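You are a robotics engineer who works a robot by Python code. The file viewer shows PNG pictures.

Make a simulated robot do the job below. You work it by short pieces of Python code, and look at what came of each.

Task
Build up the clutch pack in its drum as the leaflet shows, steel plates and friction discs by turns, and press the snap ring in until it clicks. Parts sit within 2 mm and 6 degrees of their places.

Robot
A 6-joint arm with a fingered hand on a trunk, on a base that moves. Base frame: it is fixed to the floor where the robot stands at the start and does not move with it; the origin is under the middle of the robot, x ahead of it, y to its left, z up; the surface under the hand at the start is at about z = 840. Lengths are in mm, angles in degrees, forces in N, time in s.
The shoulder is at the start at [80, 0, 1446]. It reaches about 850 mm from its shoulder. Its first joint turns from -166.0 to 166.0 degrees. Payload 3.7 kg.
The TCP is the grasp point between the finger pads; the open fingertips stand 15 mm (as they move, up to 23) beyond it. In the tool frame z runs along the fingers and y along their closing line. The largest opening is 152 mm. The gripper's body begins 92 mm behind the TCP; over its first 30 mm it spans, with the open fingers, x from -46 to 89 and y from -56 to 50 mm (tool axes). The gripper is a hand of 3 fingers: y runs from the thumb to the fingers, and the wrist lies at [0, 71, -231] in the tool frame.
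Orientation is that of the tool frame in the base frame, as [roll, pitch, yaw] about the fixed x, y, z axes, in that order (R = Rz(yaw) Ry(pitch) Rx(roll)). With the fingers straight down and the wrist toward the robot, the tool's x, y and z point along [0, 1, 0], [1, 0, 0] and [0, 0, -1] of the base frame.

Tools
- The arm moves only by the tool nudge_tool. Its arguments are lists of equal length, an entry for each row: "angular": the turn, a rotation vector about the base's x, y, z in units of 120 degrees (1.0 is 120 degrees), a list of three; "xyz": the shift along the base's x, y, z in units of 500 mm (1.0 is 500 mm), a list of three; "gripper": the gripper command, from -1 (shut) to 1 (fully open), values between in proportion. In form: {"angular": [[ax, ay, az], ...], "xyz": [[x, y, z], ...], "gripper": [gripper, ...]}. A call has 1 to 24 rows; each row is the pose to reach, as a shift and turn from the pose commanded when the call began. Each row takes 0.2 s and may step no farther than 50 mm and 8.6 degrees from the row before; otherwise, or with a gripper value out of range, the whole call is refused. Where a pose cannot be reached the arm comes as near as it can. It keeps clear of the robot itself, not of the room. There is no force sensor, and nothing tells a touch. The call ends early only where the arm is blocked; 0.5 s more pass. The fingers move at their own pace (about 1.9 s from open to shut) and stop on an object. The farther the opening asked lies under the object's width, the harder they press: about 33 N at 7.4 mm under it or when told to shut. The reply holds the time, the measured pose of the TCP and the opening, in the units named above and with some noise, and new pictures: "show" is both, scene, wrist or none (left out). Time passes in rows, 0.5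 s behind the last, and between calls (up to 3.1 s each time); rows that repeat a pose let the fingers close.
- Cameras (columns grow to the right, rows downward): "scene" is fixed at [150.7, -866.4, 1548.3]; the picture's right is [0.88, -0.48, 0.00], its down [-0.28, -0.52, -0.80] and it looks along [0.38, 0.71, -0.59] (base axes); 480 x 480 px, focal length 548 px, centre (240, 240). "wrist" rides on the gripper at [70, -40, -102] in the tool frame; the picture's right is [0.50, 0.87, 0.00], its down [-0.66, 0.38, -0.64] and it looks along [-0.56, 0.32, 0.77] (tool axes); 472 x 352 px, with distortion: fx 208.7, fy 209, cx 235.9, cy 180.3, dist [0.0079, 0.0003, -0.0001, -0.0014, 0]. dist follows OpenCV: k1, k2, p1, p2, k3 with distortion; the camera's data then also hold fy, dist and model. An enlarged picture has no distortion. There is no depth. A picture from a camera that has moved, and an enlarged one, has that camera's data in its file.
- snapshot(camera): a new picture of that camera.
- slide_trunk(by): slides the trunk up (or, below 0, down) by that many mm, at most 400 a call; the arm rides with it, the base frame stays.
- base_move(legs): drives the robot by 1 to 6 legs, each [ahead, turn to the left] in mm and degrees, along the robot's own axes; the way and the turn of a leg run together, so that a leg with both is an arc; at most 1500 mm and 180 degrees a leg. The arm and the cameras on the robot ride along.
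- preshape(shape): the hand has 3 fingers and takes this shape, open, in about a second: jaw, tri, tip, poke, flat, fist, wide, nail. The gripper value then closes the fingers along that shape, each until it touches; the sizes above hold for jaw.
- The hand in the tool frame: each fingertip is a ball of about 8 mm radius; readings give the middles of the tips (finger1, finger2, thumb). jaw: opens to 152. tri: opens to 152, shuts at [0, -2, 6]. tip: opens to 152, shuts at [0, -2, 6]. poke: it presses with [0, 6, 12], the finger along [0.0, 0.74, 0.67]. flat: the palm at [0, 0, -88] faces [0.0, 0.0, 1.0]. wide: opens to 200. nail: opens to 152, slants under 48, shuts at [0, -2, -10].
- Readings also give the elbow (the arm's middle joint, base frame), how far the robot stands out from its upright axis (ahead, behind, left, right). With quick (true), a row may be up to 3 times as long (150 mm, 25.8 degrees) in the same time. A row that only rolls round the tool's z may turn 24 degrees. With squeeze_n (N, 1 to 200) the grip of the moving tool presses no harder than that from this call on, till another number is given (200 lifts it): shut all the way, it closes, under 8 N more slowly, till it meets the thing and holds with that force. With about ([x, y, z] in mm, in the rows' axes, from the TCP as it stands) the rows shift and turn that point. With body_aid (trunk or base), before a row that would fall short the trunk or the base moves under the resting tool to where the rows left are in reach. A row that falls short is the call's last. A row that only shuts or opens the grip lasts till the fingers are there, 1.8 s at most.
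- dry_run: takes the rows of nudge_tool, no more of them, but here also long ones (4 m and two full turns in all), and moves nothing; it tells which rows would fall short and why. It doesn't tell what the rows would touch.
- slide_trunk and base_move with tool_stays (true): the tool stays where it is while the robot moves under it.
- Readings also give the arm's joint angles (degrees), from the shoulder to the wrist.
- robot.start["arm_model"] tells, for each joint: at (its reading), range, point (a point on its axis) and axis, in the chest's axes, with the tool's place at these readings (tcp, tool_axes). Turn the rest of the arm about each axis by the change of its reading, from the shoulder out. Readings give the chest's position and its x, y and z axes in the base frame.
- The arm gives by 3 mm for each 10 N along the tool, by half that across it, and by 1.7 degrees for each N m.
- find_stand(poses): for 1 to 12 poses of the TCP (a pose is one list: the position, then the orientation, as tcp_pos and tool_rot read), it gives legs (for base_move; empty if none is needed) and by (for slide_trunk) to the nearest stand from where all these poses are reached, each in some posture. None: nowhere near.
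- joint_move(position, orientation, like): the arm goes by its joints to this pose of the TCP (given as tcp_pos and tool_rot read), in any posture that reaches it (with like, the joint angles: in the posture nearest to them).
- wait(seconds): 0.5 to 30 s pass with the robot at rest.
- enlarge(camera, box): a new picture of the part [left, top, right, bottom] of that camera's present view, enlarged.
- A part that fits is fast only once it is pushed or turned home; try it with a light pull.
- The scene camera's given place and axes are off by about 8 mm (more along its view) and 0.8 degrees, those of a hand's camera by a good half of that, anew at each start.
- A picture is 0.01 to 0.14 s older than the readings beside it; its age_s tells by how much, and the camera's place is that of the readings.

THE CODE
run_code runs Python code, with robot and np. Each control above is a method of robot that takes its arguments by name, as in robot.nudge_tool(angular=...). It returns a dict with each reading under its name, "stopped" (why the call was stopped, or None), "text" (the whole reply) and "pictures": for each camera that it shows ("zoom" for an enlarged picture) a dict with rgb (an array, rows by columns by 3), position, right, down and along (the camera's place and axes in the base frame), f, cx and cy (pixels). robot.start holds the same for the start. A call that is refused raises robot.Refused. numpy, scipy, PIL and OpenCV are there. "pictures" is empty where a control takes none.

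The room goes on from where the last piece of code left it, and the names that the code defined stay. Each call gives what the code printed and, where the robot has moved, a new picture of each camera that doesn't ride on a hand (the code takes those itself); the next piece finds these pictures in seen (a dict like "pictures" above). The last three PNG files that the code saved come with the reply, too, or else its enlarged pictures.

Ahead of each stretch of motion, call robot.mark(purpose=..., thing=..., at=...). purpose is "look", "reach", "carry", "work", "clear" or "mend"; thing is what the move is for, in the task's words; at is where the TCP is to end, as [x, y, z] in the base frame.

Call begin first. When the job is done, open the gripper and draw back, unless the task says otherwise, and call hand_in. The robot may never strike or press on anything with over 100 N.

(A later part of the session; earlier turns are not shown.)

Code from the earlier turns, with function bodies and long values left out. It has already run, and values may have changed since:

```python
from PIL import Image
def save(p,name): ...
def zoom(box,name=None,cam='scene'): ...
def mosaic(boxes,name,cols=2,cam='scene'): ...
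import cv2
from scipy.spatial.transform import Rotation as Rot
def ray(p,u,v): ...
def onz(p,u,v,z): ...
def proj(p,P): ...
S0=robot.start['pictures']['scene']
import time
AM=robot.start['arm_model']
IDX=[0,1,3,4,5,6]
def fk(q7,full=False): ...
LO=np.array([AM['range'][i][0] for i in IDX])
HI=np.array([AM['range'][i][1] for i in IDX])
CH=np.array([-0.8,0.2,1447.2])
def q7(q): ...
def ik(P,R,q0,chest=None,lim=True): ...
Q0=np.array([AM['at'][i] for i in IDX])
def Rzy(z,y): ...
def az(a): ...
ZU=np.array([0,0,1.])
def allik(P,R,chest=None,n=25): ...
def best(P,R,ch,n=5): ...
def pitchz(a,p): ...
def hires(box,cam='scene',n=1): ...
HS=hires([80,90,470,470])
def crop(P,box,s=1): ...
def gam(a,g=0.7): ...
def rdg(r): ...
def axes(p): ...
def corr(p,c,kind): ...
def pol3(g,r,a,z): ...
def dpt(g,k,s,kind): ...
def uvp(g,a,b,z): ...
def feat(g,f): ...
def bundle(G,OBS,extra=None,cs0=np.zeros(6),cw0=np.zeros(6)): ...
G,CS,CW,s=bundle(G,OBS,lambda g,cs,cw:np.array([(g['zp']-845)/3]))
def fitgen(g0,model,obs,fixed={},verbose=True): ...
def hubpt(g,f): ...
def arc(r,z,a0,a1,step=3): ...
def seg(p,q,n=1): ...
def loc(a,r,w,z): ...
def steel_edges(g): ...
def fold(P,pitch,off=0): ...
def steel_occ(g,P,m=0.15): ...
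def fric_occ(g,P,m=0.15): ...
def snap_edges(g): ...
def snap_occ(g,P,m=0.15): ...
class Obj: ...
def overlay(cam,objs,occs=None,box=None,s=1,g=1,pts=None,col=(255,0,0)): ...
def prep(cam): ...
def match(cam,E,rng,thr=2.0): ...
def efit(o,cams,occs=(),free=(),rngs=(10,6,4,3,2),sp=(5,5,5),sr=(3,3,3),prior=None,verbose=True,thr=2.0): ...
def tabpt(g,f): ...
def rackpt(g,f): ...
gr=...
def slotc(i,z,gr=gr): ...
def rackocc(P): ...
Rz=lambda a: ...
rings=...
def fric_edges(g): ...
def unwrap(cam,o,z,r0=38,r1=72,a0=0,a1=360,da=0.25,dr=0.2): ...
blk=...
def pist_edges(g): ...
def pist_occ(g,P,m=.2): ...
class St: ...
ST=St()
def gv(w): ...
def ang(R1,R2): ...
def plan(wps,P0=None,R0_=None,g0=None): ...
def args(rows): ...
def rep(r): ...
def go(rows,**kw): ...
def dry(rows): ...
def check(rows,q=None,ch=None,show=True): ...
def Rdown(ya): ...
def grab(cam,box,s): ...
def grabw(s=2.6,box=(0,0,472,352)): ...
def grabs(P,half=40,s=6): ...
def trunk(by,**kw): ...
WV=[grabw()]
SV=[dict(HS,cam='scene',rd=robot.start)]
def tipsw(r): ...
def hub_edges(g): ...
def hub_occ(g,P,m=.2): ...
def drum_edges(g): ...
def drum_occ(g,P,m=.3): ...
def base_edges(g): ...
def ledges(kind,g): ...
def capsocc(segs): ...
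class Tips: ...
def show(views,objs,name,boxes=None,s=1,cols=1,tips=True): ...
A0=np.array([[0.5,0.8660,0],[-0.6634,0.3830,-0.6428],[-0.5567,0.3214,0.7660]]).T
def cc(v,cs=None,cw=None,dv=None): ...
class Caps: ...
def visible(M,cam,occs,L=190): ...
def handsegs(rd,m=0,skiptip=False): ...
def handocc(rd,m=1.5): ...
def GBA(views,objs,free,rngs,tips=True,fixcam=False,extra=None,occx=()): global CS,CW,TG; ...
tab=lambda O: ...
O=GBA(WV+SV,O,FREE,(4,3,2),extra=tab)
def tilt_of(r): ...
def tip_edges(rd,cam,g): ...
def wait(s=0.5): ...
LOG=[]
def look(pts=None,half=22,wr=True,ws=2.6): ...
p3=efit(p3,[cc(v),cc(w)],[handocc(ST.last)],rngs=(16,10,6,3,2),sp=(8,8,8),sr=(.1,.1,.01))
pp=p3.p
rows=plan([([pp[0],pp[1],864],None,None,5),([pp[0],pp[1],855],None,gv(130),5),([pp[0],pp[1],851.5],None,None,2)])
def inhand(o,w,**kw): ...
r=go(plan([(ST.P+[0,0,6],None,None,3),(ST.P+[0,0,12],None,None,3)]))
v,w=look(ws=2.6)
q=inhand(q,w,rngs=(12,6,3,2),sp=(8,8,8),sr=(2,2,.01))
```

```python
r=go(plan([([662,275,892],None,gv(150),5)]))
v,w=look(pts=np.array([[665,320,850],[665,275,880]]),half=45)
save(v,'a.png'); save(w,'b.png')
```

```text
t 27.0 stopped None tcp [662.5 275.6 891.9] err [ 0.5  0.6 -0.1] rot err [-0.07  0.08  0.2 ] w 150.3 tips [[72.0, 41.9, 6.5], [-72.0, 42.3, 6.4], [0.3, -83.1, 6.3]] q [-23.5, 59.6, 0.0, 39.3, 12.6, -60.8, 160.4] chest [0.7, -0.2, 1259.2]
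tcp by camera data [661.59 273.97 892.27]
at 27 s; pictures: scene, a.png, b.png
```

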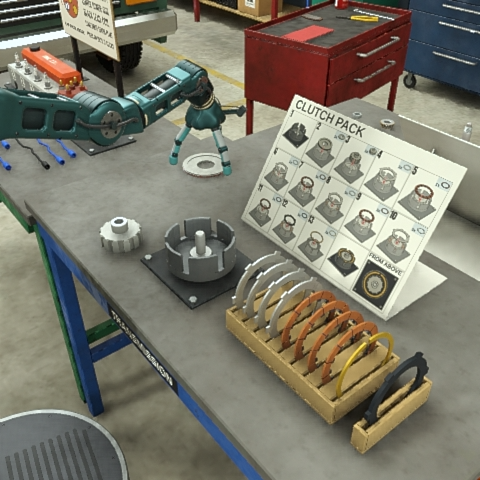

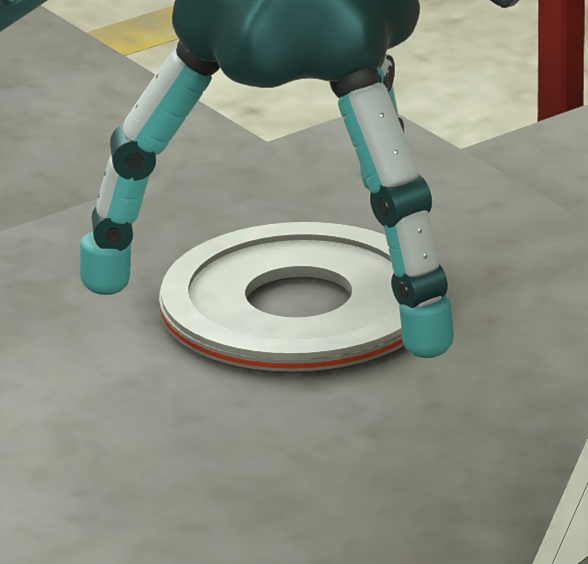

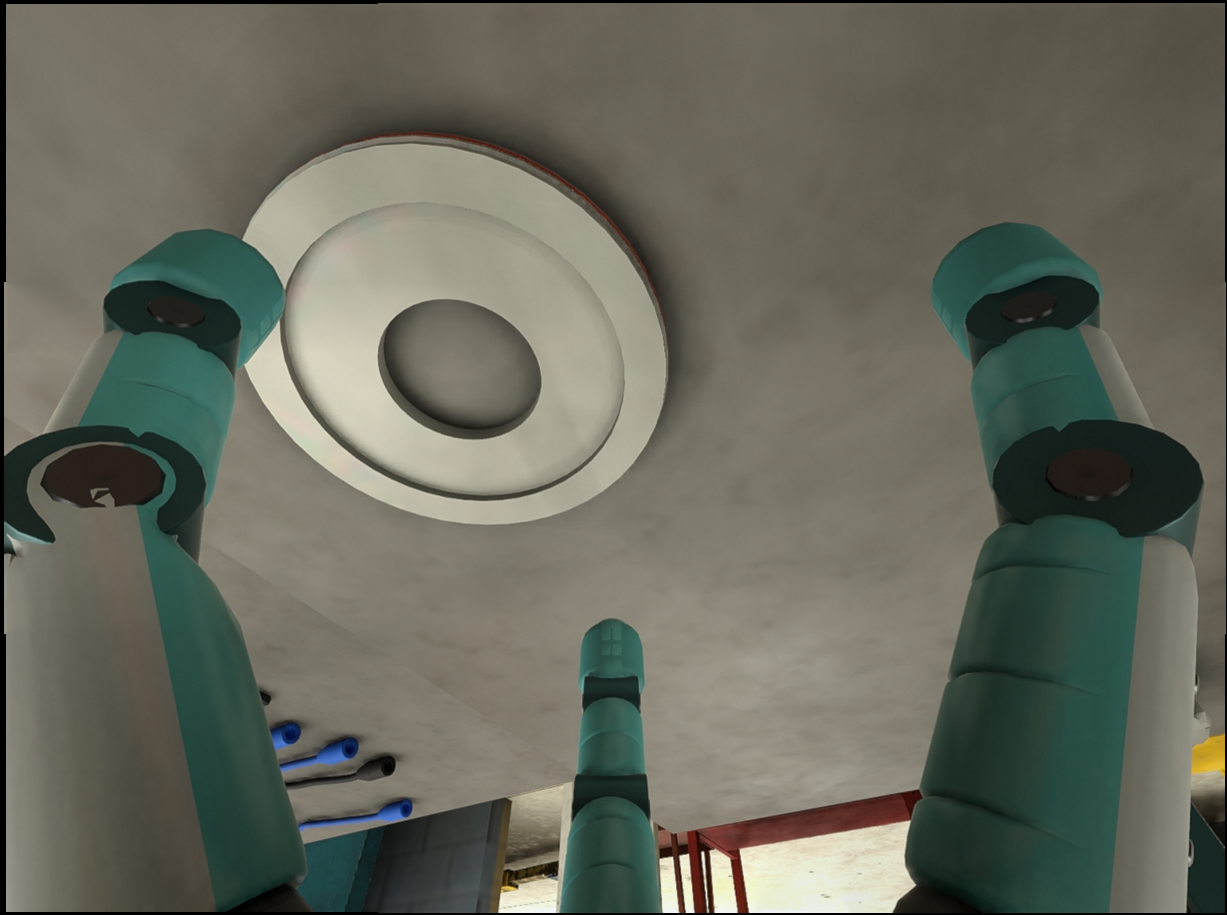

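```python
dz=-3.85
A=axes(S0); CS[:3]+=A.T@[0,0,dz]; CW[:3]+=A0.T@[0,0,-dz]
for o in O.values(): o.p=o.p+[0,0,dz]
TG=dict(dr=2.,ze=9.8,rho=9.5,rf=10.5,t0=-6.,t1=50.)
def tilt_r(r): return np.interp(r,[9,56,68.5,77.5,83.5],[50,29,17,3,-6])
c=cc(w); pn=O['pist'].copy(); pn.p[:2]=onz(c,462,367,846)[:2]; O['pist3']=pn; O['pist2'].R=np.eye(3); O['pist2'].g=dict(O['pist'].g)
v['see']=['pist3']; w['see']=['pist3']; LOG[0][0]['see']=['pist2']; LOG[0][1]['see']=['pist2']; LOG[0][0]['tips']=False; LOG[0][1]['tips']=False
tab=lambda O: np.array([(O[n].p[2]-849.0)/0.05 for n in('pist','pist2','pist3')]+[(O['hub'].p[2]-840.1)/0.05])
FREE=dict(pist=['x','y','z'],pist2=['x','y','z'],pist3=['x','y','z'],hub=['x','y','z','yaw'],drum=['x','y','z','yaw'])
CAL=WV+SV+[v,w,LOG[0][0],LOG[0][1]]
O=GBA(CAL,O,FREE,(10,4,2),extra=tab)
pp=O['pist3'].p
for cz in [1259,1230,1210,1190]:
    print(cz,[best(P,Rdown(ya),np.array([0,0,cz])) for P,ya in[([pp[0],pp[1],853],-139.5),([pp[0],pp[1],853],-150)]])
for cz in [1230,1260,1300,1340,1380,1420]:
    print(cz,[best(P,Rdown(-139.5),np.array([0,0,cz])) for P in([560,240,854],[455,172,845],[372,100,912],[372,100,950],[488,-66,950])])
```

```text
CS [  1.89   4.34 -10.02   0.2   -0.49  -0.22] +- [1.4  0.59 0.57 0.02 0.06 0.05]
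CW [ 1.47 -6.6   2.56 -0.69 -0.26  0.4 ] +- [0.27 0.19 0.14 0.04 0.07 0.06]
TG {'dr': np.float64(2.34), 'ze': np.float64(9.47), 'rho': np.float64(9.6), 'rf': np.float64(10.66), 't0': np.float64(-6.18), 't1': np.float64(50.0)}
[(0, 'pist', 55, 0.24), (0, 'hub', 59, 0.14), (0, 'drum', 165, 0.12), (0, None, 12, 0.06), (1, 'pist', 369, 0.27), (1, 'hub', 224, 0.23), (1, 'drum', 11, 0.15), (1, None, 12, 0.1), (2, 'pist', 369, 0.16), (2, 'hub', 54, 0.37), (2, None, 12, 0.1), (3, 'pist', 195, 0.19), (3, 'hub', 237, 0.09), (3, 'drum', 267, 0.11), (3, None, 48, 0.26), (4, None, 53, 0.45), (5, 'pist', 335, 0.19), (5, None, 47, 0.32), (6, 'pist3', 285, 0.2), (6, None, 46, 0.27), (7, 'pist3', 225, 1.13), (7, None, 9, 0.25), (8, 'pist2', 275, 0.19), (9, 'pist2', 364, 0.18)]
pist [650.7  255.3  849.08] yaw 0.00 sd [np.float64(0.16), np.float64(0.13), np.float64(0.04)] {'Ro': 61.53, 'Rr': 48.93, 'Rh': 23.92, 'd': 2.98, 'h': 8.72}
pist2 [670.73 265.13 848.95] yaw 0.00 sd [np.float64(0.18), np.float64(0.17), np.float64(0.05)] {'Ro': 61.53, 'Rr': 48.93, 'Rh': 23.92, 'd': 2.98, 'h': 8.72}
pist3 [676.51 317.01 848.98] yaw 0.00 sd [np.float64(0.22), np.float64(0.19), np.float64(0.05)] {'Ro': 61.53, 'Rr': 48.93, 'Rh': 23.92, 'd': 2.98, 'h': 8.72}
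hub [372.07 101.14 840.09] yaw -137.46 sd [np.float64(0.15), np.float64(0.33), np.float64(0.05)] {'Rt': 45.15, 'w': 6.56, 'hc': 26.12, 'Rtt': 43.02, 'wt': 3.55, 'h': 29.45, 'Rr': 40.9, 'hb': 49.44, 'Rh': 10.3, 'Rb': 17.89}
drum [487.67 -65.47 916.36] yaw 40.34 sd [np.float64(0.27), np.float64(0.24), np.float64(0.12)] {'Ro': 69.96, 'Ri': 63.23, 'Rit': 65.11, 'a': 6.0, 'ai': 6.76, 'at': 7.74, 'ati': 8.24, 'D': 40.94, 'c': 3.84, 'Db': 56.95, 'rs': 7.62, 'zs': 9.08}
dv [[-0.01, -0.06, -0.12, -0.01, -0.01, -0.01], [0.09, 0.12, -0.09, 0.01, -0.01, -0.02], [0.5, 0.04, -0.06, -0.01, -0.01, -0.0], [0.01, 0.01, 0.04, -0.0, 0.0, -0.0], [-0.01, -0.01, -0.04, 0.0, 0.0, -0.01], [0.07, -0.03, -0.0, 0.0, 0.0, -0.0], [-0.08, 0.04, 0.01, 0.0, 0.0, -0.0], [-0.48, 0.02, -0.06, 0.0, 0.02, 0.02], [0.0, 0.0, 0.0, 0.0, -0.0, 0.0], [-0.08, -0.14, 0.32, 0.0, -0.0, -0.0]]
1259 [[], []]
1230 [[], []]
1210 [[], []]
1190 [[], []]
1230 [[[-24, 36, 86, 10, -84, 166]], [[-21, 17, 118, 12, -97, 167]], [], [], []]
1260 [[[-24, 34, 83, 10, -78, 165]], [[-21, 15, 114, 12, -91, 165]], [[-13, 9, 142, 19, -114, 166]], [], []]
1300 [[[-24, 32, 78, 11, -71, 164]], [[-21, 11, 109, 12, -82, 164]], [[-13, 3, 138, 18, -104, 162]], [[-13, 9, 142, 19, -113, 166]], [[18, 25, 115, 36, -111, 144]]]
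1340 [[[-24, 31, 71, 11, -63, 162]], [[-21, 9, 103, 13, -74, 162]], [[-13, -2, 133, 17, -94, 159]], [[-13, 3, 138, 18, -103, 162]], [[18, 21, 111, 34, -105, 139]]]
1380 [[[-24, 31, 62, 12, -55, 160]], [[-21, 8, 96, 13, -66, 160]], [[-13, -5, 127, 17, -85, 156]], [[-13, -2, 133, 17, -94, 159]], [[18, 17, 107, 33, -98, 135]]]
1420 [[[-24, 32, 51, 14, -45, 157]], [[-21, 8, 87, 14, -58, 157]], [[-13, -8, 120, 18, -76, 154]], [[-13, -6, 126, 17, -84, 156]], [[18, 15, 101, 33, -91, 130]]]
at 27 s; pictures: none, as the robot has not moved
```

```python
for dx in [60,75,90]:
  for cz in [1320,1340,1360]:
    print(dx,cz,[best(P,Rdown(-139.5),np.array([dx,0,cz])) for P in([pp[0],pp[1],843],[455,172,843],[372,100,912])],[best(P,Rdown(-139.5),np.array([dx,0,cz+90])) for P in([372,100,975],[488,-66,960])])
v=grab('scene',(0,300,240,480),4); Image.fromarray(gam(v['rgb'],.7)).save('a.png')
c=cc(v)
for uv in [(375,450),(410,430)]: print(onz(c,*uv,0))
print(ST.last['stands out'])
```

```text
60 1320 [[[-29, 57, 20, 12, -38, 162]], [[-26, 1, 117, 10, -80, 167]], [[-17, -9, 145, 15, -98, 164]]] [[[-17, -13, 141, 15, -91, 162]], [[21, 7, 116, 35, -99, 132]]]
60 1340 [[], [[-26, 0, 114, 10, -75, 166]], [[-17, -12, 142, 15, -93, 162]]] [[[-17, -14, 138, 15, -86, 160]], [[21, 6, 113, 35, -96, 130]]]
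60 1360 [[], [[-26, -1, 110, 10, -71, 165]], [[-17, -14, 139, 15, -88, 161]]] [[[-17, -16, 134, 15, -81, 159]], [[21, 5, 110, 34, -92, 127]]]
75 1320 [[[-30, 49, 37, 9, -47, 166]], [[-27, -1, 120, 9, -80, 168]], []] [[[-18, -15, 143, 14, -90, 163]], [[22, 5, 119, 35, -100, 132]]]
75 1340 [[[-30, 52, 27, 10, -40, 164]], [[-27, -2, 116, 9, -75, 167]], [[-18, -14, 144, 14, -92, 163]]] [[[-18, -17, 140, 14, -85, 161]], [[22, 4, 116, 35, -97, 129]]]
75 1360 [[], [[-27, -3, 113, 9, -71, 167]], [[-18, -16, 141, 14, -87, 162]]] [[[-18, -19, 136, 14, -80, 160]], [[22, 2, 113, 35, -93, 127]]]
90 1320 [[[-31, 45, 47, 8, -52, 168]], [[-29, -3, 122, 8, -80, 169]], []] [[[-20, -18, 145, 13, -89, 164]], [[23, 3, 122, 36, -101, 131]]]
90 1340 [[[-31, 46, 40, 8, -47, 167]], [[-29, -4, 119, 8, -75, 169]], [[-20, -17, 146, 13, -91, 164]]] [[[-20, -20, 142, 13, -84, 163]], [[23, 1, 119, 35, -98, 129]]]
90 1360 [[[-31, 48, 31, 10, -40, 165]], [[-29, -5, 115, 8, -71, 168]], [[-20, -19, 143, 13, -86, 163]]] [[[-20, -21, 138, 13, -79, 161]], [[23, 0, 116, 35, -94, 126]]]
[246.35 360.18   0.  ]
[278.03 365.93   0.  ]
[767.0, 268.0, 343.0, 304.0]
at 27 s; pictures: a.png
```

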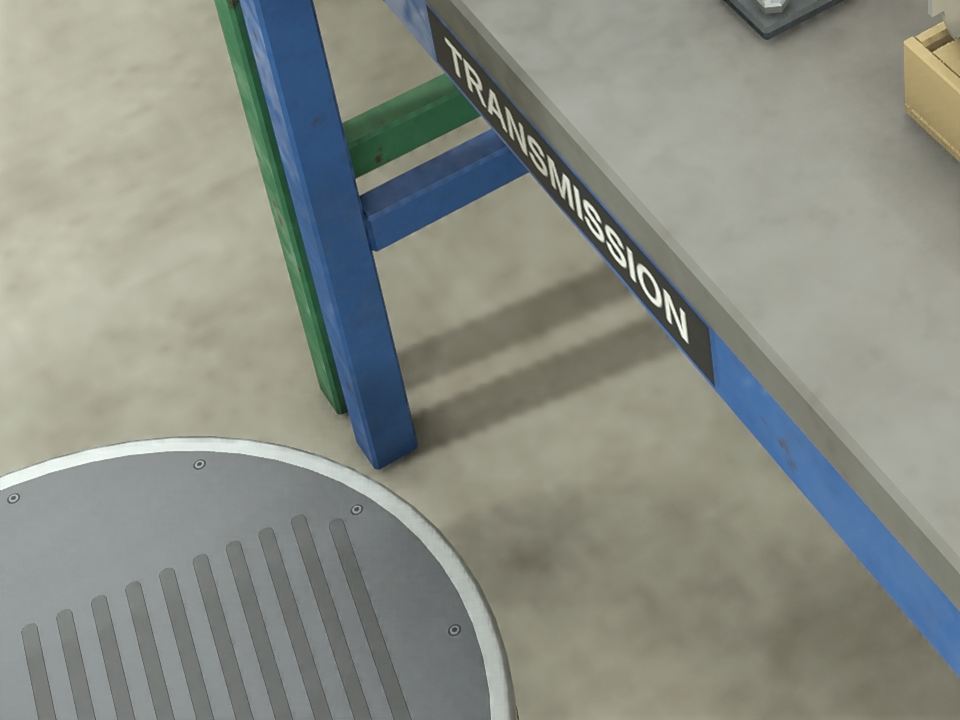

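```python
robot.mark(purpose='mend',thing='piston',at=[float(pp[0]),float(pp[1]),855])
r=robot.base_move(legs=[[75,0]],tool_stays=True); ST.last=r; rep(r); print(r['robot x, y, heading'])
r=trunk(80,tool_stays=True); print(r['chest axes'])
```

```text
t 29.2 stopped None tcp [662.2 275.5 892.3] err [0.2 0.5 0.3] rot err [-0.14  0.01  0.2 ] w 150.9 tips [[72.0, 41.9, 6.5], [-72.0, 42.3, 6.4], [0.3, -83.1, 6.3]] q [-26.8, 43.3, 0.0, 73.8, 9.1, -78.1, 167.3] chest [74.8, -0.2, 1259.8]
[77.3, -2.6, -0.1]
t 31.1 stopped None tcp [662.5 274.7 890.6] err [ 0.5 -0.3 -1.4] rot err [-0.13  0.15  0.2 ] w 150.9 tips [[72.0, 41.9, 6.5], [-72.0, 42.3, 6.4], [0.3, -83.1, 6.3]] q [-26.8, 39.8, 0.0, 62.5, 9.9, -63.6, 164.8] chest [75.8, 1.1, 1340.4]
[[1.0, 0.0, 0.0], [0.0, 1.0, -0.0001], [0.0, 0.0001, 1.0]]
at 31 s; pictures: scene
```

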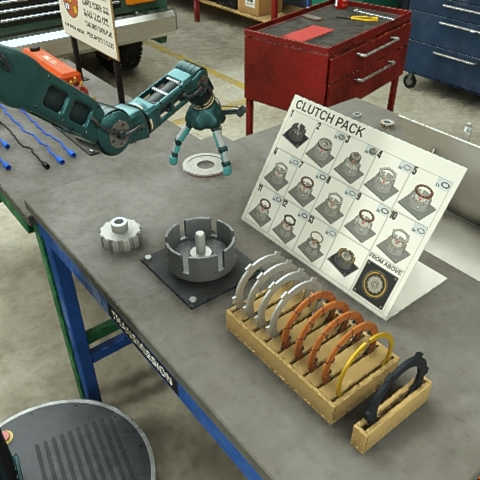

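```python
hp=O['hub'].p; S=hp+111*az(40.5)
rows=plan([([pp[0],pp[1],882],None,None,22),([pp[0],pp[1],862],None,gv(140),10),([pp[0],pp[1],855.5],None,gv(130),4)]); check(rows); r=go(rows)
robot.mark(purpose='carry',thing='piston',at=[float(S[0]),float(S[1]),855.5])
d=np.array([S[0],S[1],855.5])-ST.P; P0=ST.P.copy()
rows=[(P0+d*s,ST.R,gv(127)) for s in (lambda t:t*t*(3-2*t))(np.linspace(0,1,14)[1:])]; check(rows); r=go(rows)
v,w=look(pts=np.array([S,hp]),half=45)
pn=O['pist'].copy(); pn.p[:2]=S[:2]+2*az(33)[:2]
pn=efit(pn,[cc(v),cc(w)],[handocc(ST.last),O['hub']],rngs=(12,6,3,2),sp=(8,8,1),sr=(.1,.1,.01))
show([v],[pn,O['hub']],'a.png',s=1.3); show([w],[pn,O['hub']],'b.png')
```

```text
rows 7 max err 0.0 min [-30.  42.  35.   8. -61. 165.] max [-28.  49.  58.   9. -46. 167.] end [-30.  49.  35.   9. -46. 165.] max step 7.5
t 33.1 stopped None tcp [677.8 316.1 855.3] err [ 1.29 -0.91 -0.2 ] rot err [-0.13  0.15  0.2 ] w 125.3 tips [[62.9, 36.6, 6.0], [-63.0, 35.6, 5.6], [-0.4, -72.4, 6.7]] q [-30.0, 50.2, 0.0, 33.8, 9.6, -45.0, 164.9] chest [75.9, 1.2, 1340.2]
rows 13 max err 0.0 min [-30.  -1.  39.   8. -78. 166.] max [-27.  48. 118.   9. -48. 169.] end [-27.  -1. 118.   9. -78. 168.] max step 9.9
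t 36.2 stopped None tcp [456.8 172.9 857.2] err [ 0.32 -0.33  1.7 ] rot err [-0.08 -0.07  0.2 ] w 126.5 tips [[62.2, 36.2, 6.0], [-63.0, 35.6, 5.6], [-0.1, -71.8, 5.7]] q [-27.1, -0.9, 0.0, 118.2, 8.9, -78.1, 167.6] chest [75.9, 1.2, 1340.3]
tcp by camera data [456.44 173.55 856.48]
pist n [97, 104] inl 105 p [460.76 173.06 848.88] dx [ 2.61 -1.26 -0.2  -0.03  0.01 -0.  ] sd [0.11 0.09 0.08 0.06 0.06 0.01] {}
at 36 s; pictures: scene, a.png, b.png
```

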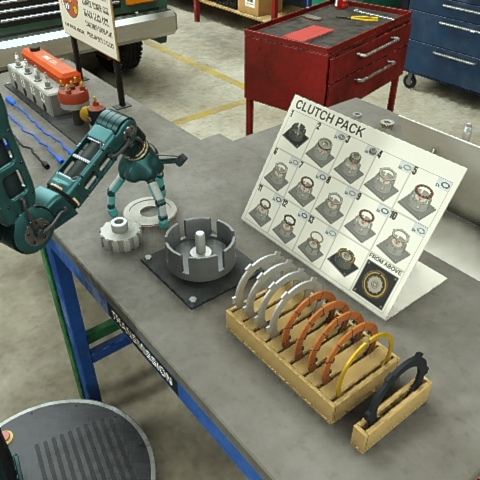

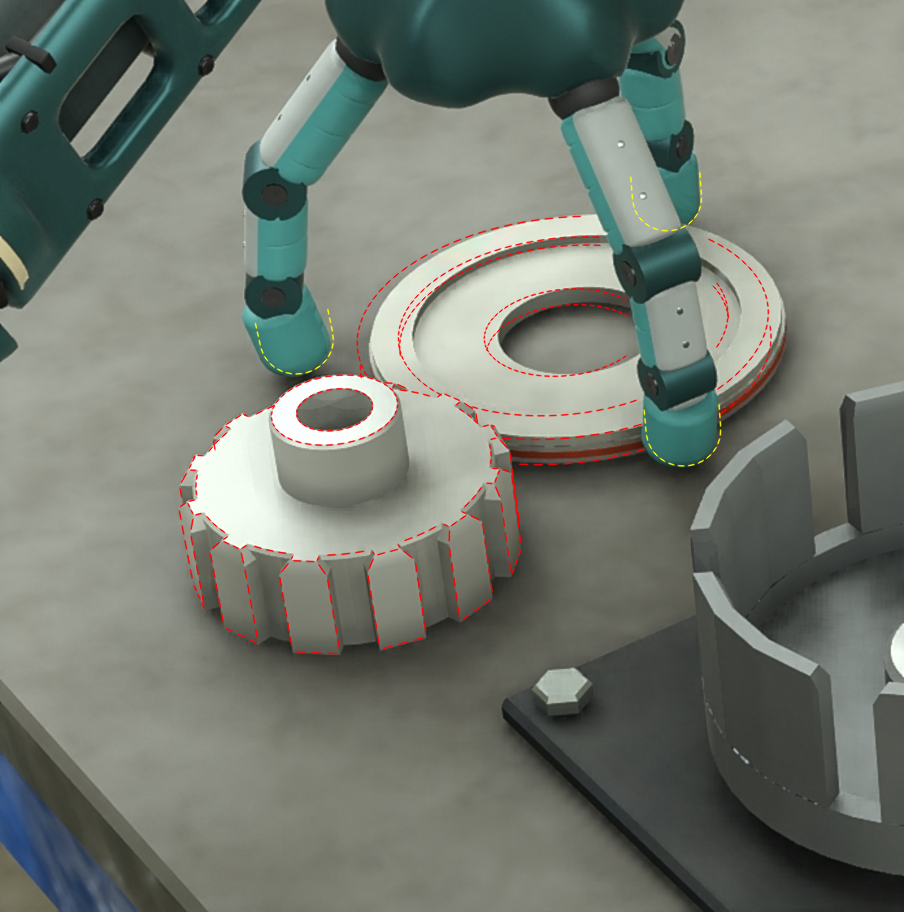

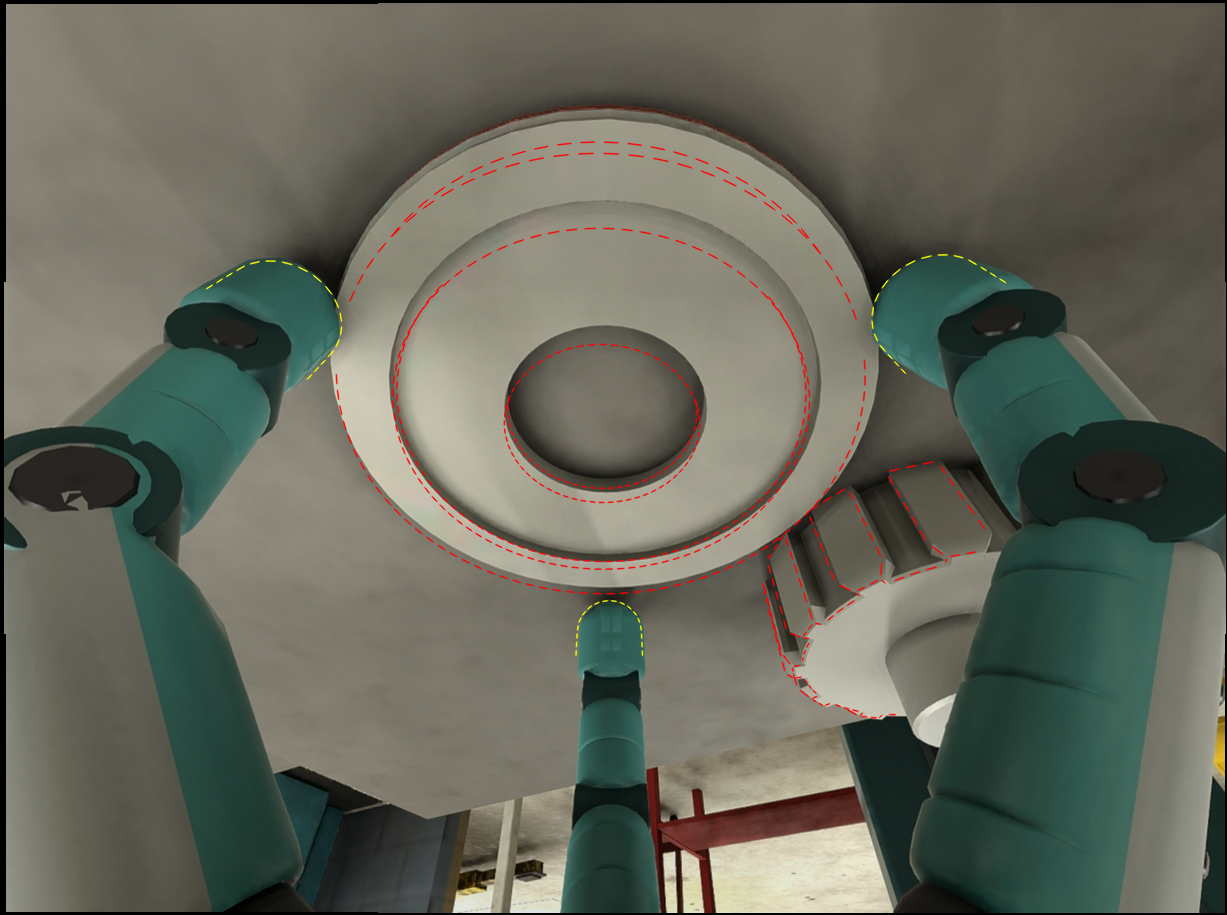

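```python
pn.p[:2]=onz(cc(w),605,408,846)[:2]
pn=efit(pn,[cc(v),cc(w)],[handocc(ST.last),O['hub']],rngs=(8,4,3,2),sp=(8,8,1),sr=(.1,.1,.01))
print('tips to piston axis',np.linalg.norm(tipsw(ST.last)[:,:2]-pn.p[:2],axis=1),tipsw(ST.last)[:,2])
robot.mark(purpose='reach',thing='piston',at=[float(S[0]),float(S[1]),853])
Pg=np.array([S[0]+1,S[1]-.5,851.5])
r=go(plan([(Pg,None,gv(127),2)])+[(Pg,ST.R,gv(114))]*2,squeeze_n=13)
v,w=look(pts=np.array([S,hp]),half=45)
pn.p[:2]=Pg[:2]; pn=inhand(pn,w,rngs=(16,8,4,2),sp=(8,8,3),sr=(1,1,.01)); show([v],[pn,O['hub']],'a.png',s=1.3)
```

```text
pist n [165, 198] inl 194 p [466.31 170.09 849.77] dx [-1.13  0.24  0.89  0.11  0.02 -0.  ] sd [0.04 0.04 0.05 0.05 0.06 0.01] {}
tips to piston axis [68.06 82.26 66.95] [851.31 851.49 851.5 ]
t 38.0 stopped None tcp [456.3 173.2 854.9] err [-1.18  0.47  3.4 ] rot err [0.1  0.35 0.1 ] w 121.7 tips [[61.8, 35.9, 5.4], [-54.0, 30.8, 6.6], [0.2, -69.2, 6.3]] q [-27.1, -0.5, 0.0, 117.5, 9.1, -78.3, 167.7] chest [73.5, -0.6, 1340.5]
tcp by camera data [456.26 173.69 854.71]
pist n [348] inl 332 p [461.04 170.87 848.87] dx [ 3.56 -1.86 -0.89  0.06 -0.    0.  ] sd [0.02 0.02 0.04 0.05 0.05 0.01] {}
in tool [ 4.88 -2.1   6.  ] axis [-0.  0. -1.]
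at 38 s; pictures: scene, a.png
```

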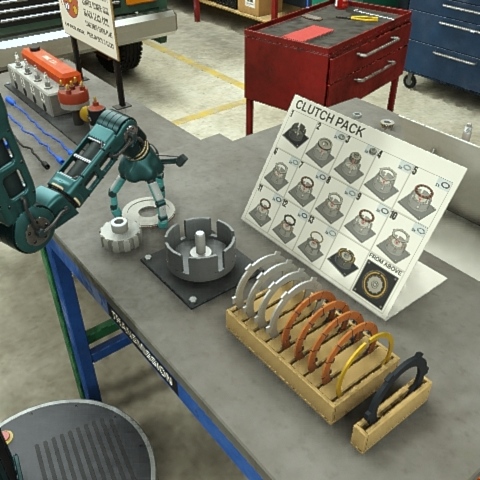

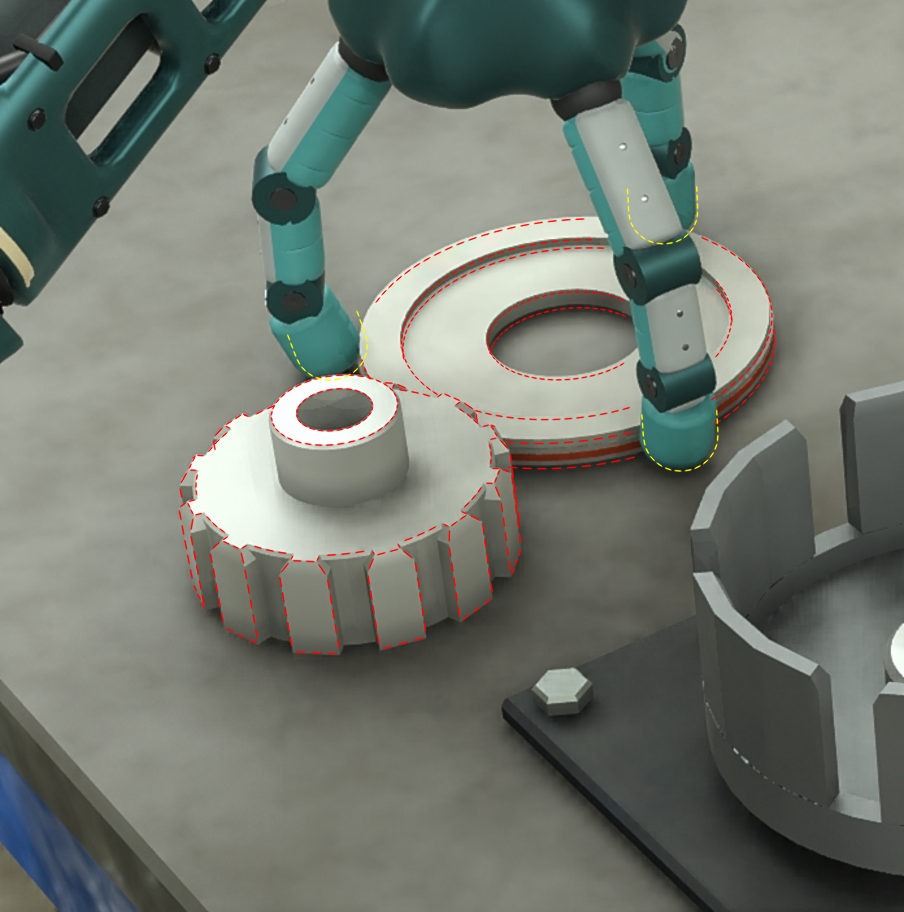

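```python
Pg=np.array([pn.p[0]+.5,pn.p[1]-.2,854.5])
rows=[(ST.P+[0,0,3.5],ST.R,gv(131)),(Pg+[0,0,.5],ST.R,gv(131)),(Pg,ST.R,gv(131)),(Pg-[0,0,1.5],ST.R,gv(131)),(Pg-[0,0,1.5],ST.R,gv(112)),(Pg-[0,0,1.5],ST.R,gv(112))]+[(Pg-[0,0,k],ST.R,gv(112)) for k in(4,7,10)]
r=go(rows)
v,w=look(pts=np.array([S,hp]),half=45)
pn=inhand(pn,w,rngs=(16,8,4,2),sp=(8,8,3),sr=(1,1,.01)); show([v],[pn,O['hub']],'a.png',s=1.3)
print('tips to piston axis',np.linalg.norm(tipsw(ST.last)[:,:2]-pn.p[:2],axis=1),tipsw(ST.last)[:,2]-pn.p[2])
```

```text
t 40.2 stopped None tcp [461.  171.3 855.9] err [-0.54  0.63 11.4 ] rot err [-0.08 -0.07  0.3 ] w 117.3 tips [[59.2, 34.5, 5.9], [-57.4, 33.3, 5.8], [0.4, -68.7, 7.1]] q [-26.3, 0.1, 0.0, 116.5, 9.5, -77.9, 166.8] chest [72.8, -0.7, 1339.6]
tcp by camera data [462.   170.52 854.58]
pist n [348] inl 331 p [462.57 170.21 850.43] dx [ 1.53 -0.65  1.56 -0.11 -0.2   0.  ] sd [0.02 0.02 0.04 0.05 0.05 0.01] {}
in tool [ 1.84 -0.48  5.47] axis [ 0.  0. -1.]
tips to piston axis [67.18 68.19 68.24] [-0.33 -0.43 -1.63]
at 40 s; pictures: scene, a.png
```

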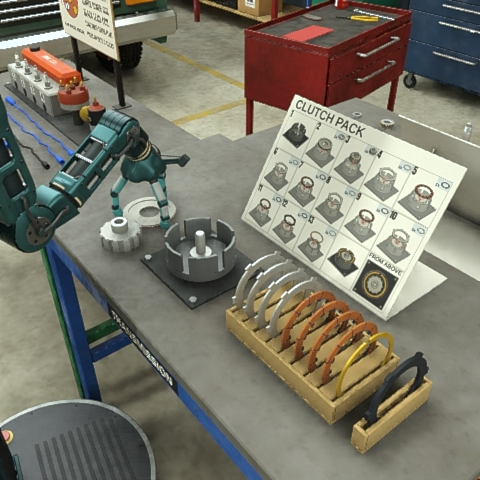

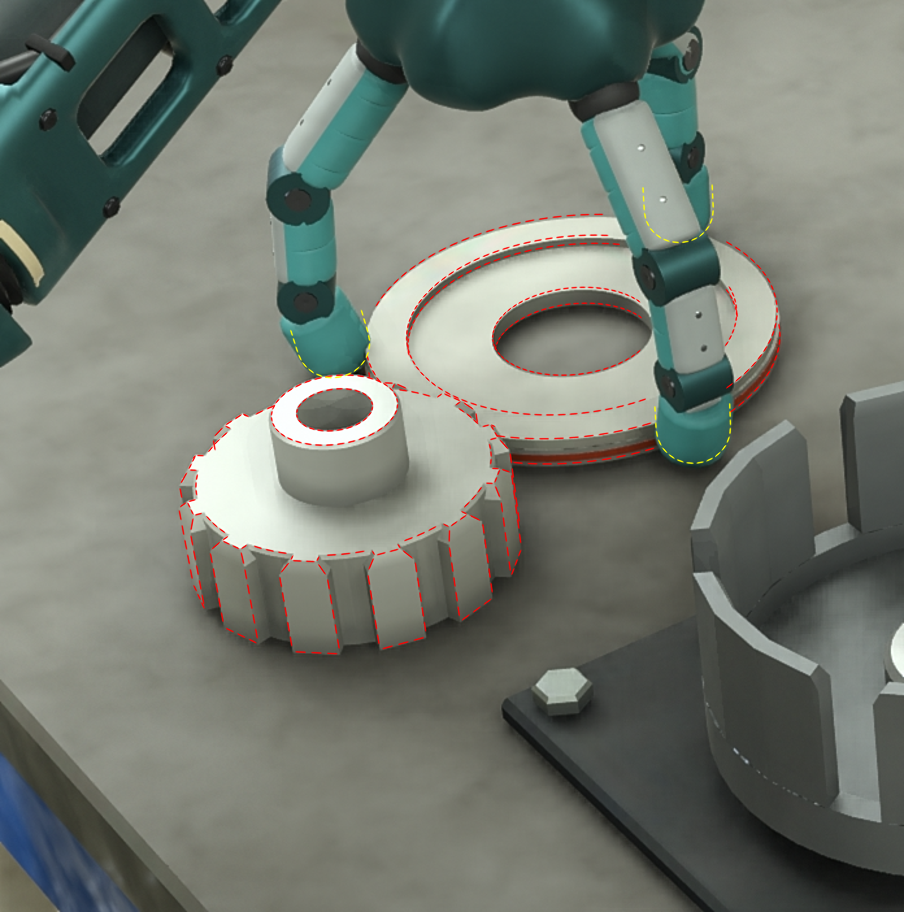

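```python
A_=ST.P.copy(); B_=np.array([370.6,102.1,0]); d=(B_-A_)*[1,1,0]; L=np.linalg.norm(d); d/=L; print(L)
def at(s,z): return (np.array([*(A_+d*s)[:2],z]),ST.R,ST.g)
rows=[at(0,853.5),at(3,912),at(66,921),at(L,913),at(L,897),at(L,884)]
check(rows); print(robot.dry_run(**args(rows))['text'])
robot.mark(purpose='carry',thing='piston',at=[370.6,102.1,884])
r=go(rows,quick=True,squeeze_n=14)
v,w=look(pts=np.array([hp+[0,0,35],S]),half=45)
save(v,'a.png'); save(w,'b.png')
```

```text
113.89110774119425
rows 6 max err 0.0 min [-26. -17. 117.   9. -95. 162.] max [-19.   4. 144.  14. -78. 169.] end [-19. -17. 140.  14. -85. 162.] max step 13.2
every row is in reach
fingertips at the last pose, as now bent (base frame): [[384.0, 35.0, 878.0], [309.0, 124.0, 878.0], [422.0, 146.0, 877.0]]
t 41.8 stopped None tcp [369.5 101.8 884.5] err [-1.1 -0.3  0.5] rot err [-0.07  0.08  0.2 ] w 110.4 tips [[55.1, 32.7, 5.7], [-56.2, 31.9, 5.6], [-0.1, -63.4, 6.2]] q [-19.2, -17.5, 0.0, 140.0, 13.7, -84.7, 161.9] chest [74.2, 0.2, 1340.0]
tcp by camera data [368.19 102.37 885.17]
at 42 s; pictures: scene, a.png, b.png
```

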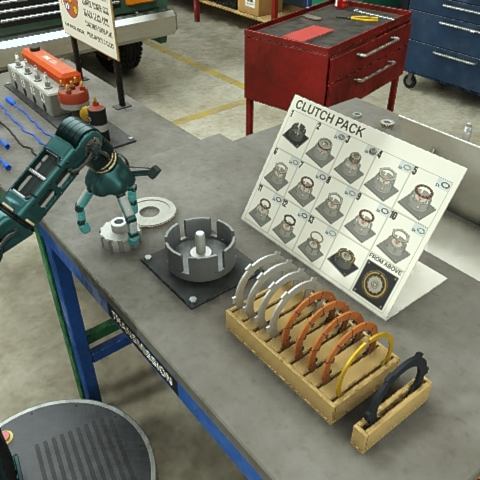

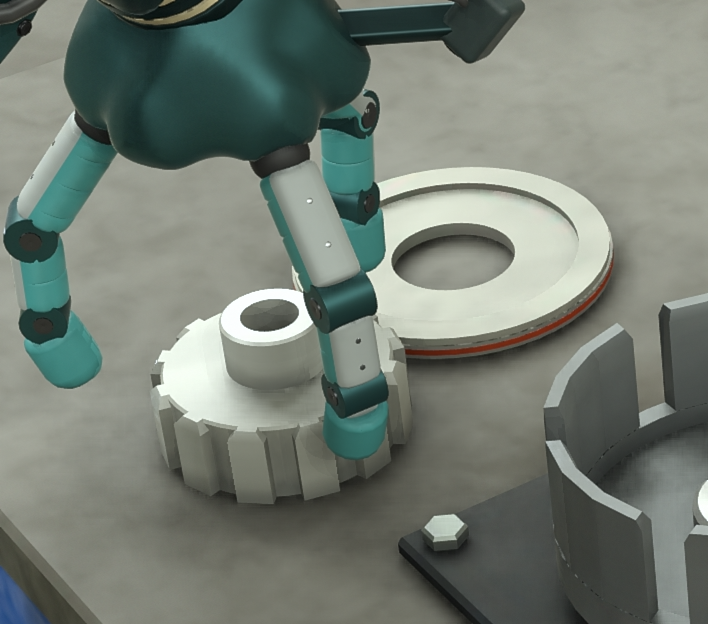

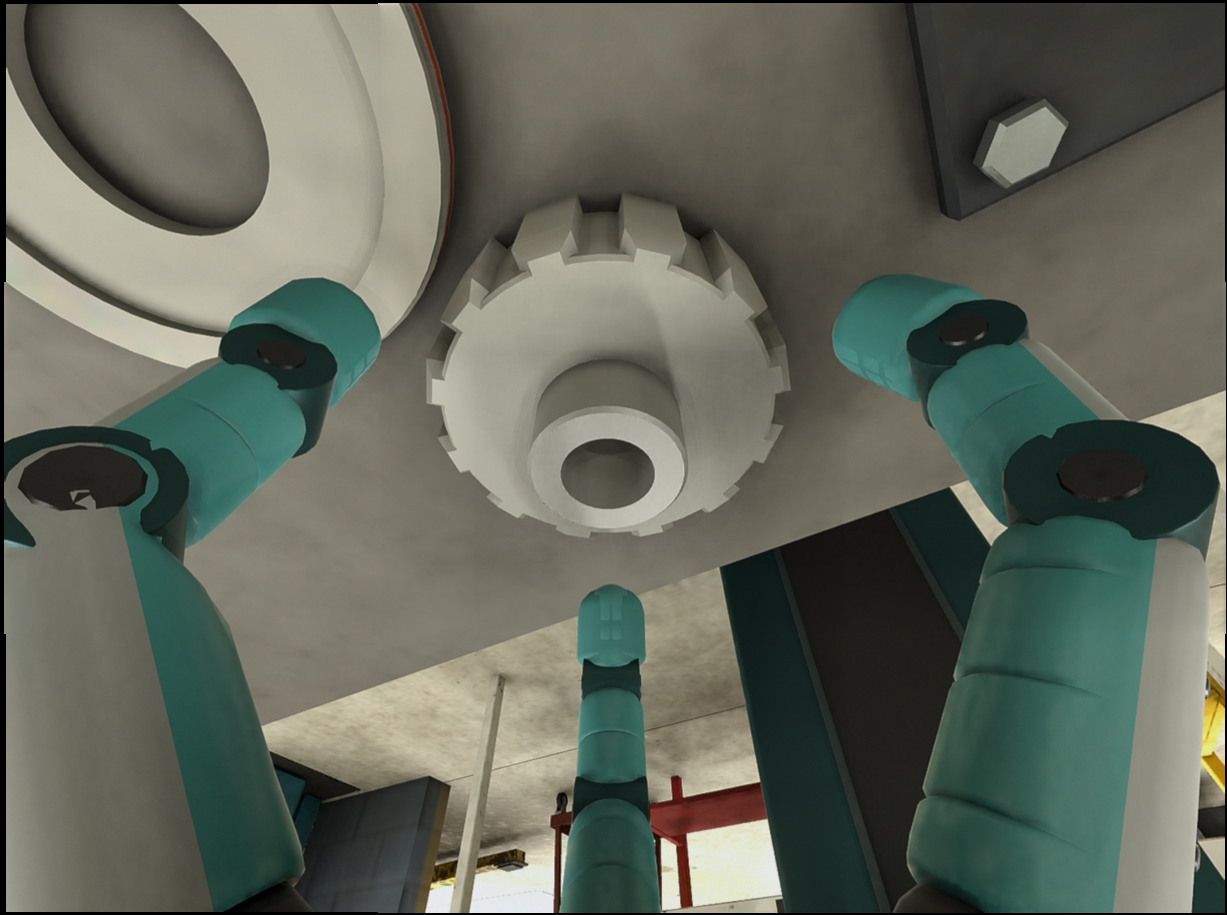

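```python
pn.p[:2]=onz(cc(v),453,262,846)[:2]; pn.p[2]=849; pn.R=np.eye(3)
hb=efit(O['hub'],[cc(v),cc(w)],[handocc(ST.last)],rngs=(6,3,2),sp=(3,3,1),sr=(.1,.1,1))
pn=efit(pn,[cc(v)],[handocc(ST.last),O['hub']],rngs=(8,4,3,2),sp=(8,8,.05),sr=(.05,.05,.01))
c=cc(w); e=np.array([onz(c,*uv,840.1) for uv in[(268,722),(500,641),(720,567),(952,487),(1224,394)]]); print(e)
cs_=cc(SV[0]); e2=np.array([onz(cs_,*uv,840.1) for uv in[(50,1080),(335,1400)]]); print(e2)
U=az(10.35); V=az(100.35); print('edge u',e@U,e2@U,'v',e@V,e2@V,'hub uv',hp@U,hp@V,'drum uv',O['drum'].p@U,O['drum'].p@V,'piston',pn.p@U,pn.p@V)
SC=cc(SV[0]); old=corr(HS,[4,3.02,-1.09,.29,-.61,-.25],0)
def carry_over(o,zt):
    uv=proj(old,o.p)[0]; q=o.copy(); q.p=onz(SC,*uv,zt); return q
GS=dict(Ro=62,Ri=47,Rt=68.2,w=6.5,t=3.05); GF=dict(Ro=61.45,Ri=47.9,Rt=42.05,w=4.17,t=3.05,tc=1.52,gw=.93); GR=dict(Ro=62.1,Ri=54.05,t=3,gap=4); GB=dict(GS,t=6.)
RG=[]
for i,o in enumerate(rings+[blk]):
    q=carry_over(o,908); q.g=dict(GS if i<4 else GF if i<8 else GR if i==8 else GB); RG.append(q)
gr_old=dict(gr); a=onz(SC,*proj(old,[gr['x'],gr['y'],844])[0],840.1); gr.update(x=a[0],y=a[1],W=gr['W']*1.012,L=gr['L']*1.012,H=40.3); print(gr)
for i in range(9,-1,-1):
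    RG[i]=efit(RG[i],[SC],[r_ for j,r_ in enumerate(RG) if i<j<=i+3]+[rackocc],sp=(5,5,5),sr=(1,0.5,2),rngs=(6,3,2),verbose=False)
    o=RG[i]; print(i,o.inl,o.p,'u,v',(o.p@U).round(2),(o.p@V).round(2),'rot',Rot.from_matrix(np.stack([U,ZU,-V],1).T@o.R).as_euler('xyz',degrees=True),o.sd[:3])
```

```text
hub n [189, 141] inl 212 p [372.36 101.4  839.71] dx [-0.39 -0.   -0.38  0.07 -0.02 -0.31] sd [0.05 0.06 0.06 0.06 0.06 0.07] {}
pist n [142] inl 110 p [461.31 166.76 849.  ] dx [ 0.02 -0.49 -0.   -0.01 -0.01 -0.  ] sd [0.08 0.11 0.03 0.03 0.03 0.01] {}
[[222.71 361.61 840.1 ]
 [252.43 198.91 840.1 ]
 [270.63  90.11 840.1 ]
 [286.11   3.76 840.1 ]
 [299.47 -72.83 840.1 ]]
[[ 279.08   34.14  840.1 ]
 [ 313.72 -157.21  840.1 ]]
edge u [284.05 284.06 282.42 282.13 281.52] [280.67 280.37] v [ 315.71  150.33   40.02  -47.7  -125.45] [ -16.56 -211.01] hub uv 384.1879001617166 32.647379769068955 drum uv 467.9752878987114 -152.0214235329486 piston 483.76591801944954 81.17084413894271
{'x': np.float64(453.9238667428268), 'y': np.float64(-244.58331573005876), 'a': np.float64(10.58577901789822), 'W': np.float64(148.90493652703876), 'L': np.float64(261.032064304703), 'H': 40.3}
9 197 [ 584.23 -534.93  906.81] u,v 478.62 -631.19 rot [ 0.01 -0.02 -0.03] [0.43 0.51 0.22]
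8 175 [ 573.03 -476.27  906.73] u,v 478.14 -571.47 rot [ 0.04  0.06 97.37] [0.76 0.51 0.39]
7 215 [ 567.69 -446.66  905.95] u,v 478.21 -541.39 rot [0.   0.02 7.44] [0.34 0.54 0.28]
6 206 [ 562.36 -417.15  905.91] u,v 478.26 -511.4 rot [-0.03 -0.    7.46] [0.35 0.55 0.31]
5 211 [ 557.02 -387.58  905.85] u,v 478.32 -481.35 rot [-0.01 -0.    7.48] [0.34 0.55 0.33]
4 212 [ 551.55 -358.15  905.94] u,v 478.23 -451.41 rot [0.   0.02 7.44] [0.33 0.53 0.34]
3 183 [ 546.33 -328.47  907.1 ] u,v 478.43 -421.28 rot [ 0.01 -0.02 -0.01] [0.39 0.46 0.36]
2 178 [ 540.94 -298.96  907.1 ] u,v 478.43 -391.28 rot [ 0.01 -0.02 -0.02] [0.38 0.46 0.38]
1 166 [ 535.43 -269.62  907.29] u,v 478.28 -361.43 rot [ 0.03  0.01 -0.03] [0.4  0.48 0.43]
0 164 [ 530.   -240.27  907.4 ] u,v 478.21 -331.58 rot [ 0.   -0.03 -0.  ] [0.41 0.48 0.47]
at 42 s; pictures: none, as the robot has not moved
```

```python
AX=np.array([np.array(AM['axis'][i])/np.linalg.norm(AM['axis'][i]) for i in IDX]); PT=np.array([AM['point'][i] for i in IDX]); TCP0=np.array(AM['tcp']); RT0=np.array(AM['tool_axes']).T
KX=np.array([[[0,-a[2],a[1]],[a[2],0,-a[0]],[-a[1],a[0],0]] for a in AX])
def fkj(q):
    R=np.eye(3); t=np.zeros(3); A=[];Pp=[]
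    for i in range(6):
        A.append(R@AX[i]); Pp.append(R@PT[i]+t); th=np.radians(q[i]-Q0[i]); Ri=np.eye(3)+np.sin(th)*KX[i]+(1-np.cos(th))*KX[i]@KX[i]
        t=t+R@(PT[i]-Ri@PT[i]); R=R@Ri
    return R@TCP0+t,R@RT0,np.array(A),np.array(Pp)
def ik(P,R,q0,chest=None,lim=True):
    P=P-(CH if chest is None else chest); q=np.array(q0,float)
    for it in range(60):
        p,r,A,Pp=fkj(q); e=np.r_[P-p,cv2.Rodrigues(R@r.T)[0].ravel()*200]; n=np.linalg.norm(e)
        if n<0.02: break
        J=np.vstack([np.cross(A,p-Pp).T,A.T*200]); dq=np.degrees(np.linalg.solve(J.T@J+np.eye(6)*(4+n*3),J.T@e)); m=np.abs(dq).max()
        q=np.clip(q+dq*min(1,20/max(m,1e-9)),LO,HI)
    return q,n
def UV(u,v,z): return u*U+v*V+z*ZU
def Rside(a,p): return Rzy(pitchz(a,p),az(a)*np.sin(np.radians(p))+ZU*np.cos(np.radians(p)))   # thumb below
dp=O['drum'].p
def margin(P,R,ch,seeds):
    b=(-99,None)
    for s_ in seeds:
        q,e=ik(P,R,s_,ch)
        if e<.5:
            m=min((q-LO).min(),(HI-q).min(),q[2]-15)
            if m>b[0]: b=(m,q)
    return b
seeds=[[0,20,80,-35,-80,-90],[-30,0,100,-30,-70,60],[0,10,90,30,-80,90]]
poses={'s1':(UV(478,-331,965),Rdown(100.35)),'s1up':(UV(478,-331,1030),Rside(90,80)),'blk':(UV(478,-631,965),Rdown(100.35)),'blkup':(UV(478,-631,1020),Rdown(100.35)),
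 'pl15':(dp-58*U+[0,0,35],Rside(10.35,12)),'pl45':(dp-58*U+[0,0,20],Rside(10.35,45)),'drum':(dp+[0,0,-10],Rdown(100.35)),'drumup':(dp+[0,0,70],Rdown(100.35)),'hub':(hp+[0,0,45],Rdown(100.35))}
t0=time.time(); print(list(poses))
for us in [40,80,120]:
    for vs in [-280,-340,-400]:
        for cz in [1300,1360,1420]:
            ch=UV(us,vs,cz)-[80,0,0]
            print(us,vs,cz,[int(margin(P,R,ch,seeds)[0]) for P,R in poses.values()])
print(time.time()-t0)
```

```text
['s1', 's1up', 'blk', 'blkup', 'pl15', 'pl45', 'drum', 'drumup', 'hub']
40 -280 1300 [-99, -99, 20, 13, 12, -99, -99, -99, -99]
40 -280 1360 [-99, -99, 28, 21, 23, -99, -99, -99, -99]
40 -280 1420 [6, -99, 38, 29, 36, 6, 5, -99, 6]
40 -340 1300 [-99, -99, 12, 6, 19, -99, -99, -99, -99]
40 -340 1360 [-99, -99, 20, 13, 30, -99, -99, -99, -99]
40 -340 1420 [2, -99, 30, 21, 42, 6, 5, -99, -99]
40 -400 1300 [-99, -99, 6, 0, 17, -99, -99, -99, -99]
40 -400 1360 [-99, -99, 14, 7, 28, -99, -99, -99, -99]
40 -400 1420 [-99, -99, 23, 15, 39, 8, 9, -99, -99]
80 -280 1300 [-99, -99, 16, 9, 8, -99, -99, -99, -99]
80 -280 1360 [-99, -99, 24, 16, 20, -99, -99, -99, -99]
80 -280 1420 [3, -99, 34, 25, 32, 5, -99, -99, -99]
80 -340 1300 [-99, -99, 9, 2, 15, -99, -99, -99, -99]
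80 -340 1360 [-99, -99, 17, 10, 26, -99, -99, -99, -99]
80 -340 1420 [-99, -99, 26, 18, 38, 5, -99, -99, -99]
80 -400 1300 [-99, -99, 3, -99, 13, -99, -99, -99, -99]
80 -400 1360 [-99, -99, 11, 3, 24, -99, -99, -99, -99]
80 -400 1420 [-99, -99, 20, 12, 35, 6, 1, -99, -99]
120 -280 1300 [-99, -99, 13, 5, 5, -99, -99, -99, -99]
120 -280 1360 [-99, -99, 21, 13, 17, -99, -99, -99, -99]
120 -280 1420 [0, -99, 31, 22, 30, 5, -99, -99, -99]
120 -340 1300 [-99, -99, 6, -99, 12, -99, -99, -99, -99]
120 -340 1360 [-99, -99, 15, 7, 23, -99, -99, -99, -99]
120 -340 1420 [-99, -99, 24, 15, 35, 4, -99, -99, 2]
120 -400 1300 [-99, -99, 0, -99, 9, -99, -99, -99, -99]
120 -400 1360 [-99, -99, 9, 1, 20, -99, -99, -99, -99]
120 -400 1420 [-99, -99, 18, 9, 31, 5, -99, -99, -99]
11.324546575546265
at 42 s; pictures: none, as the robot has not moved
```

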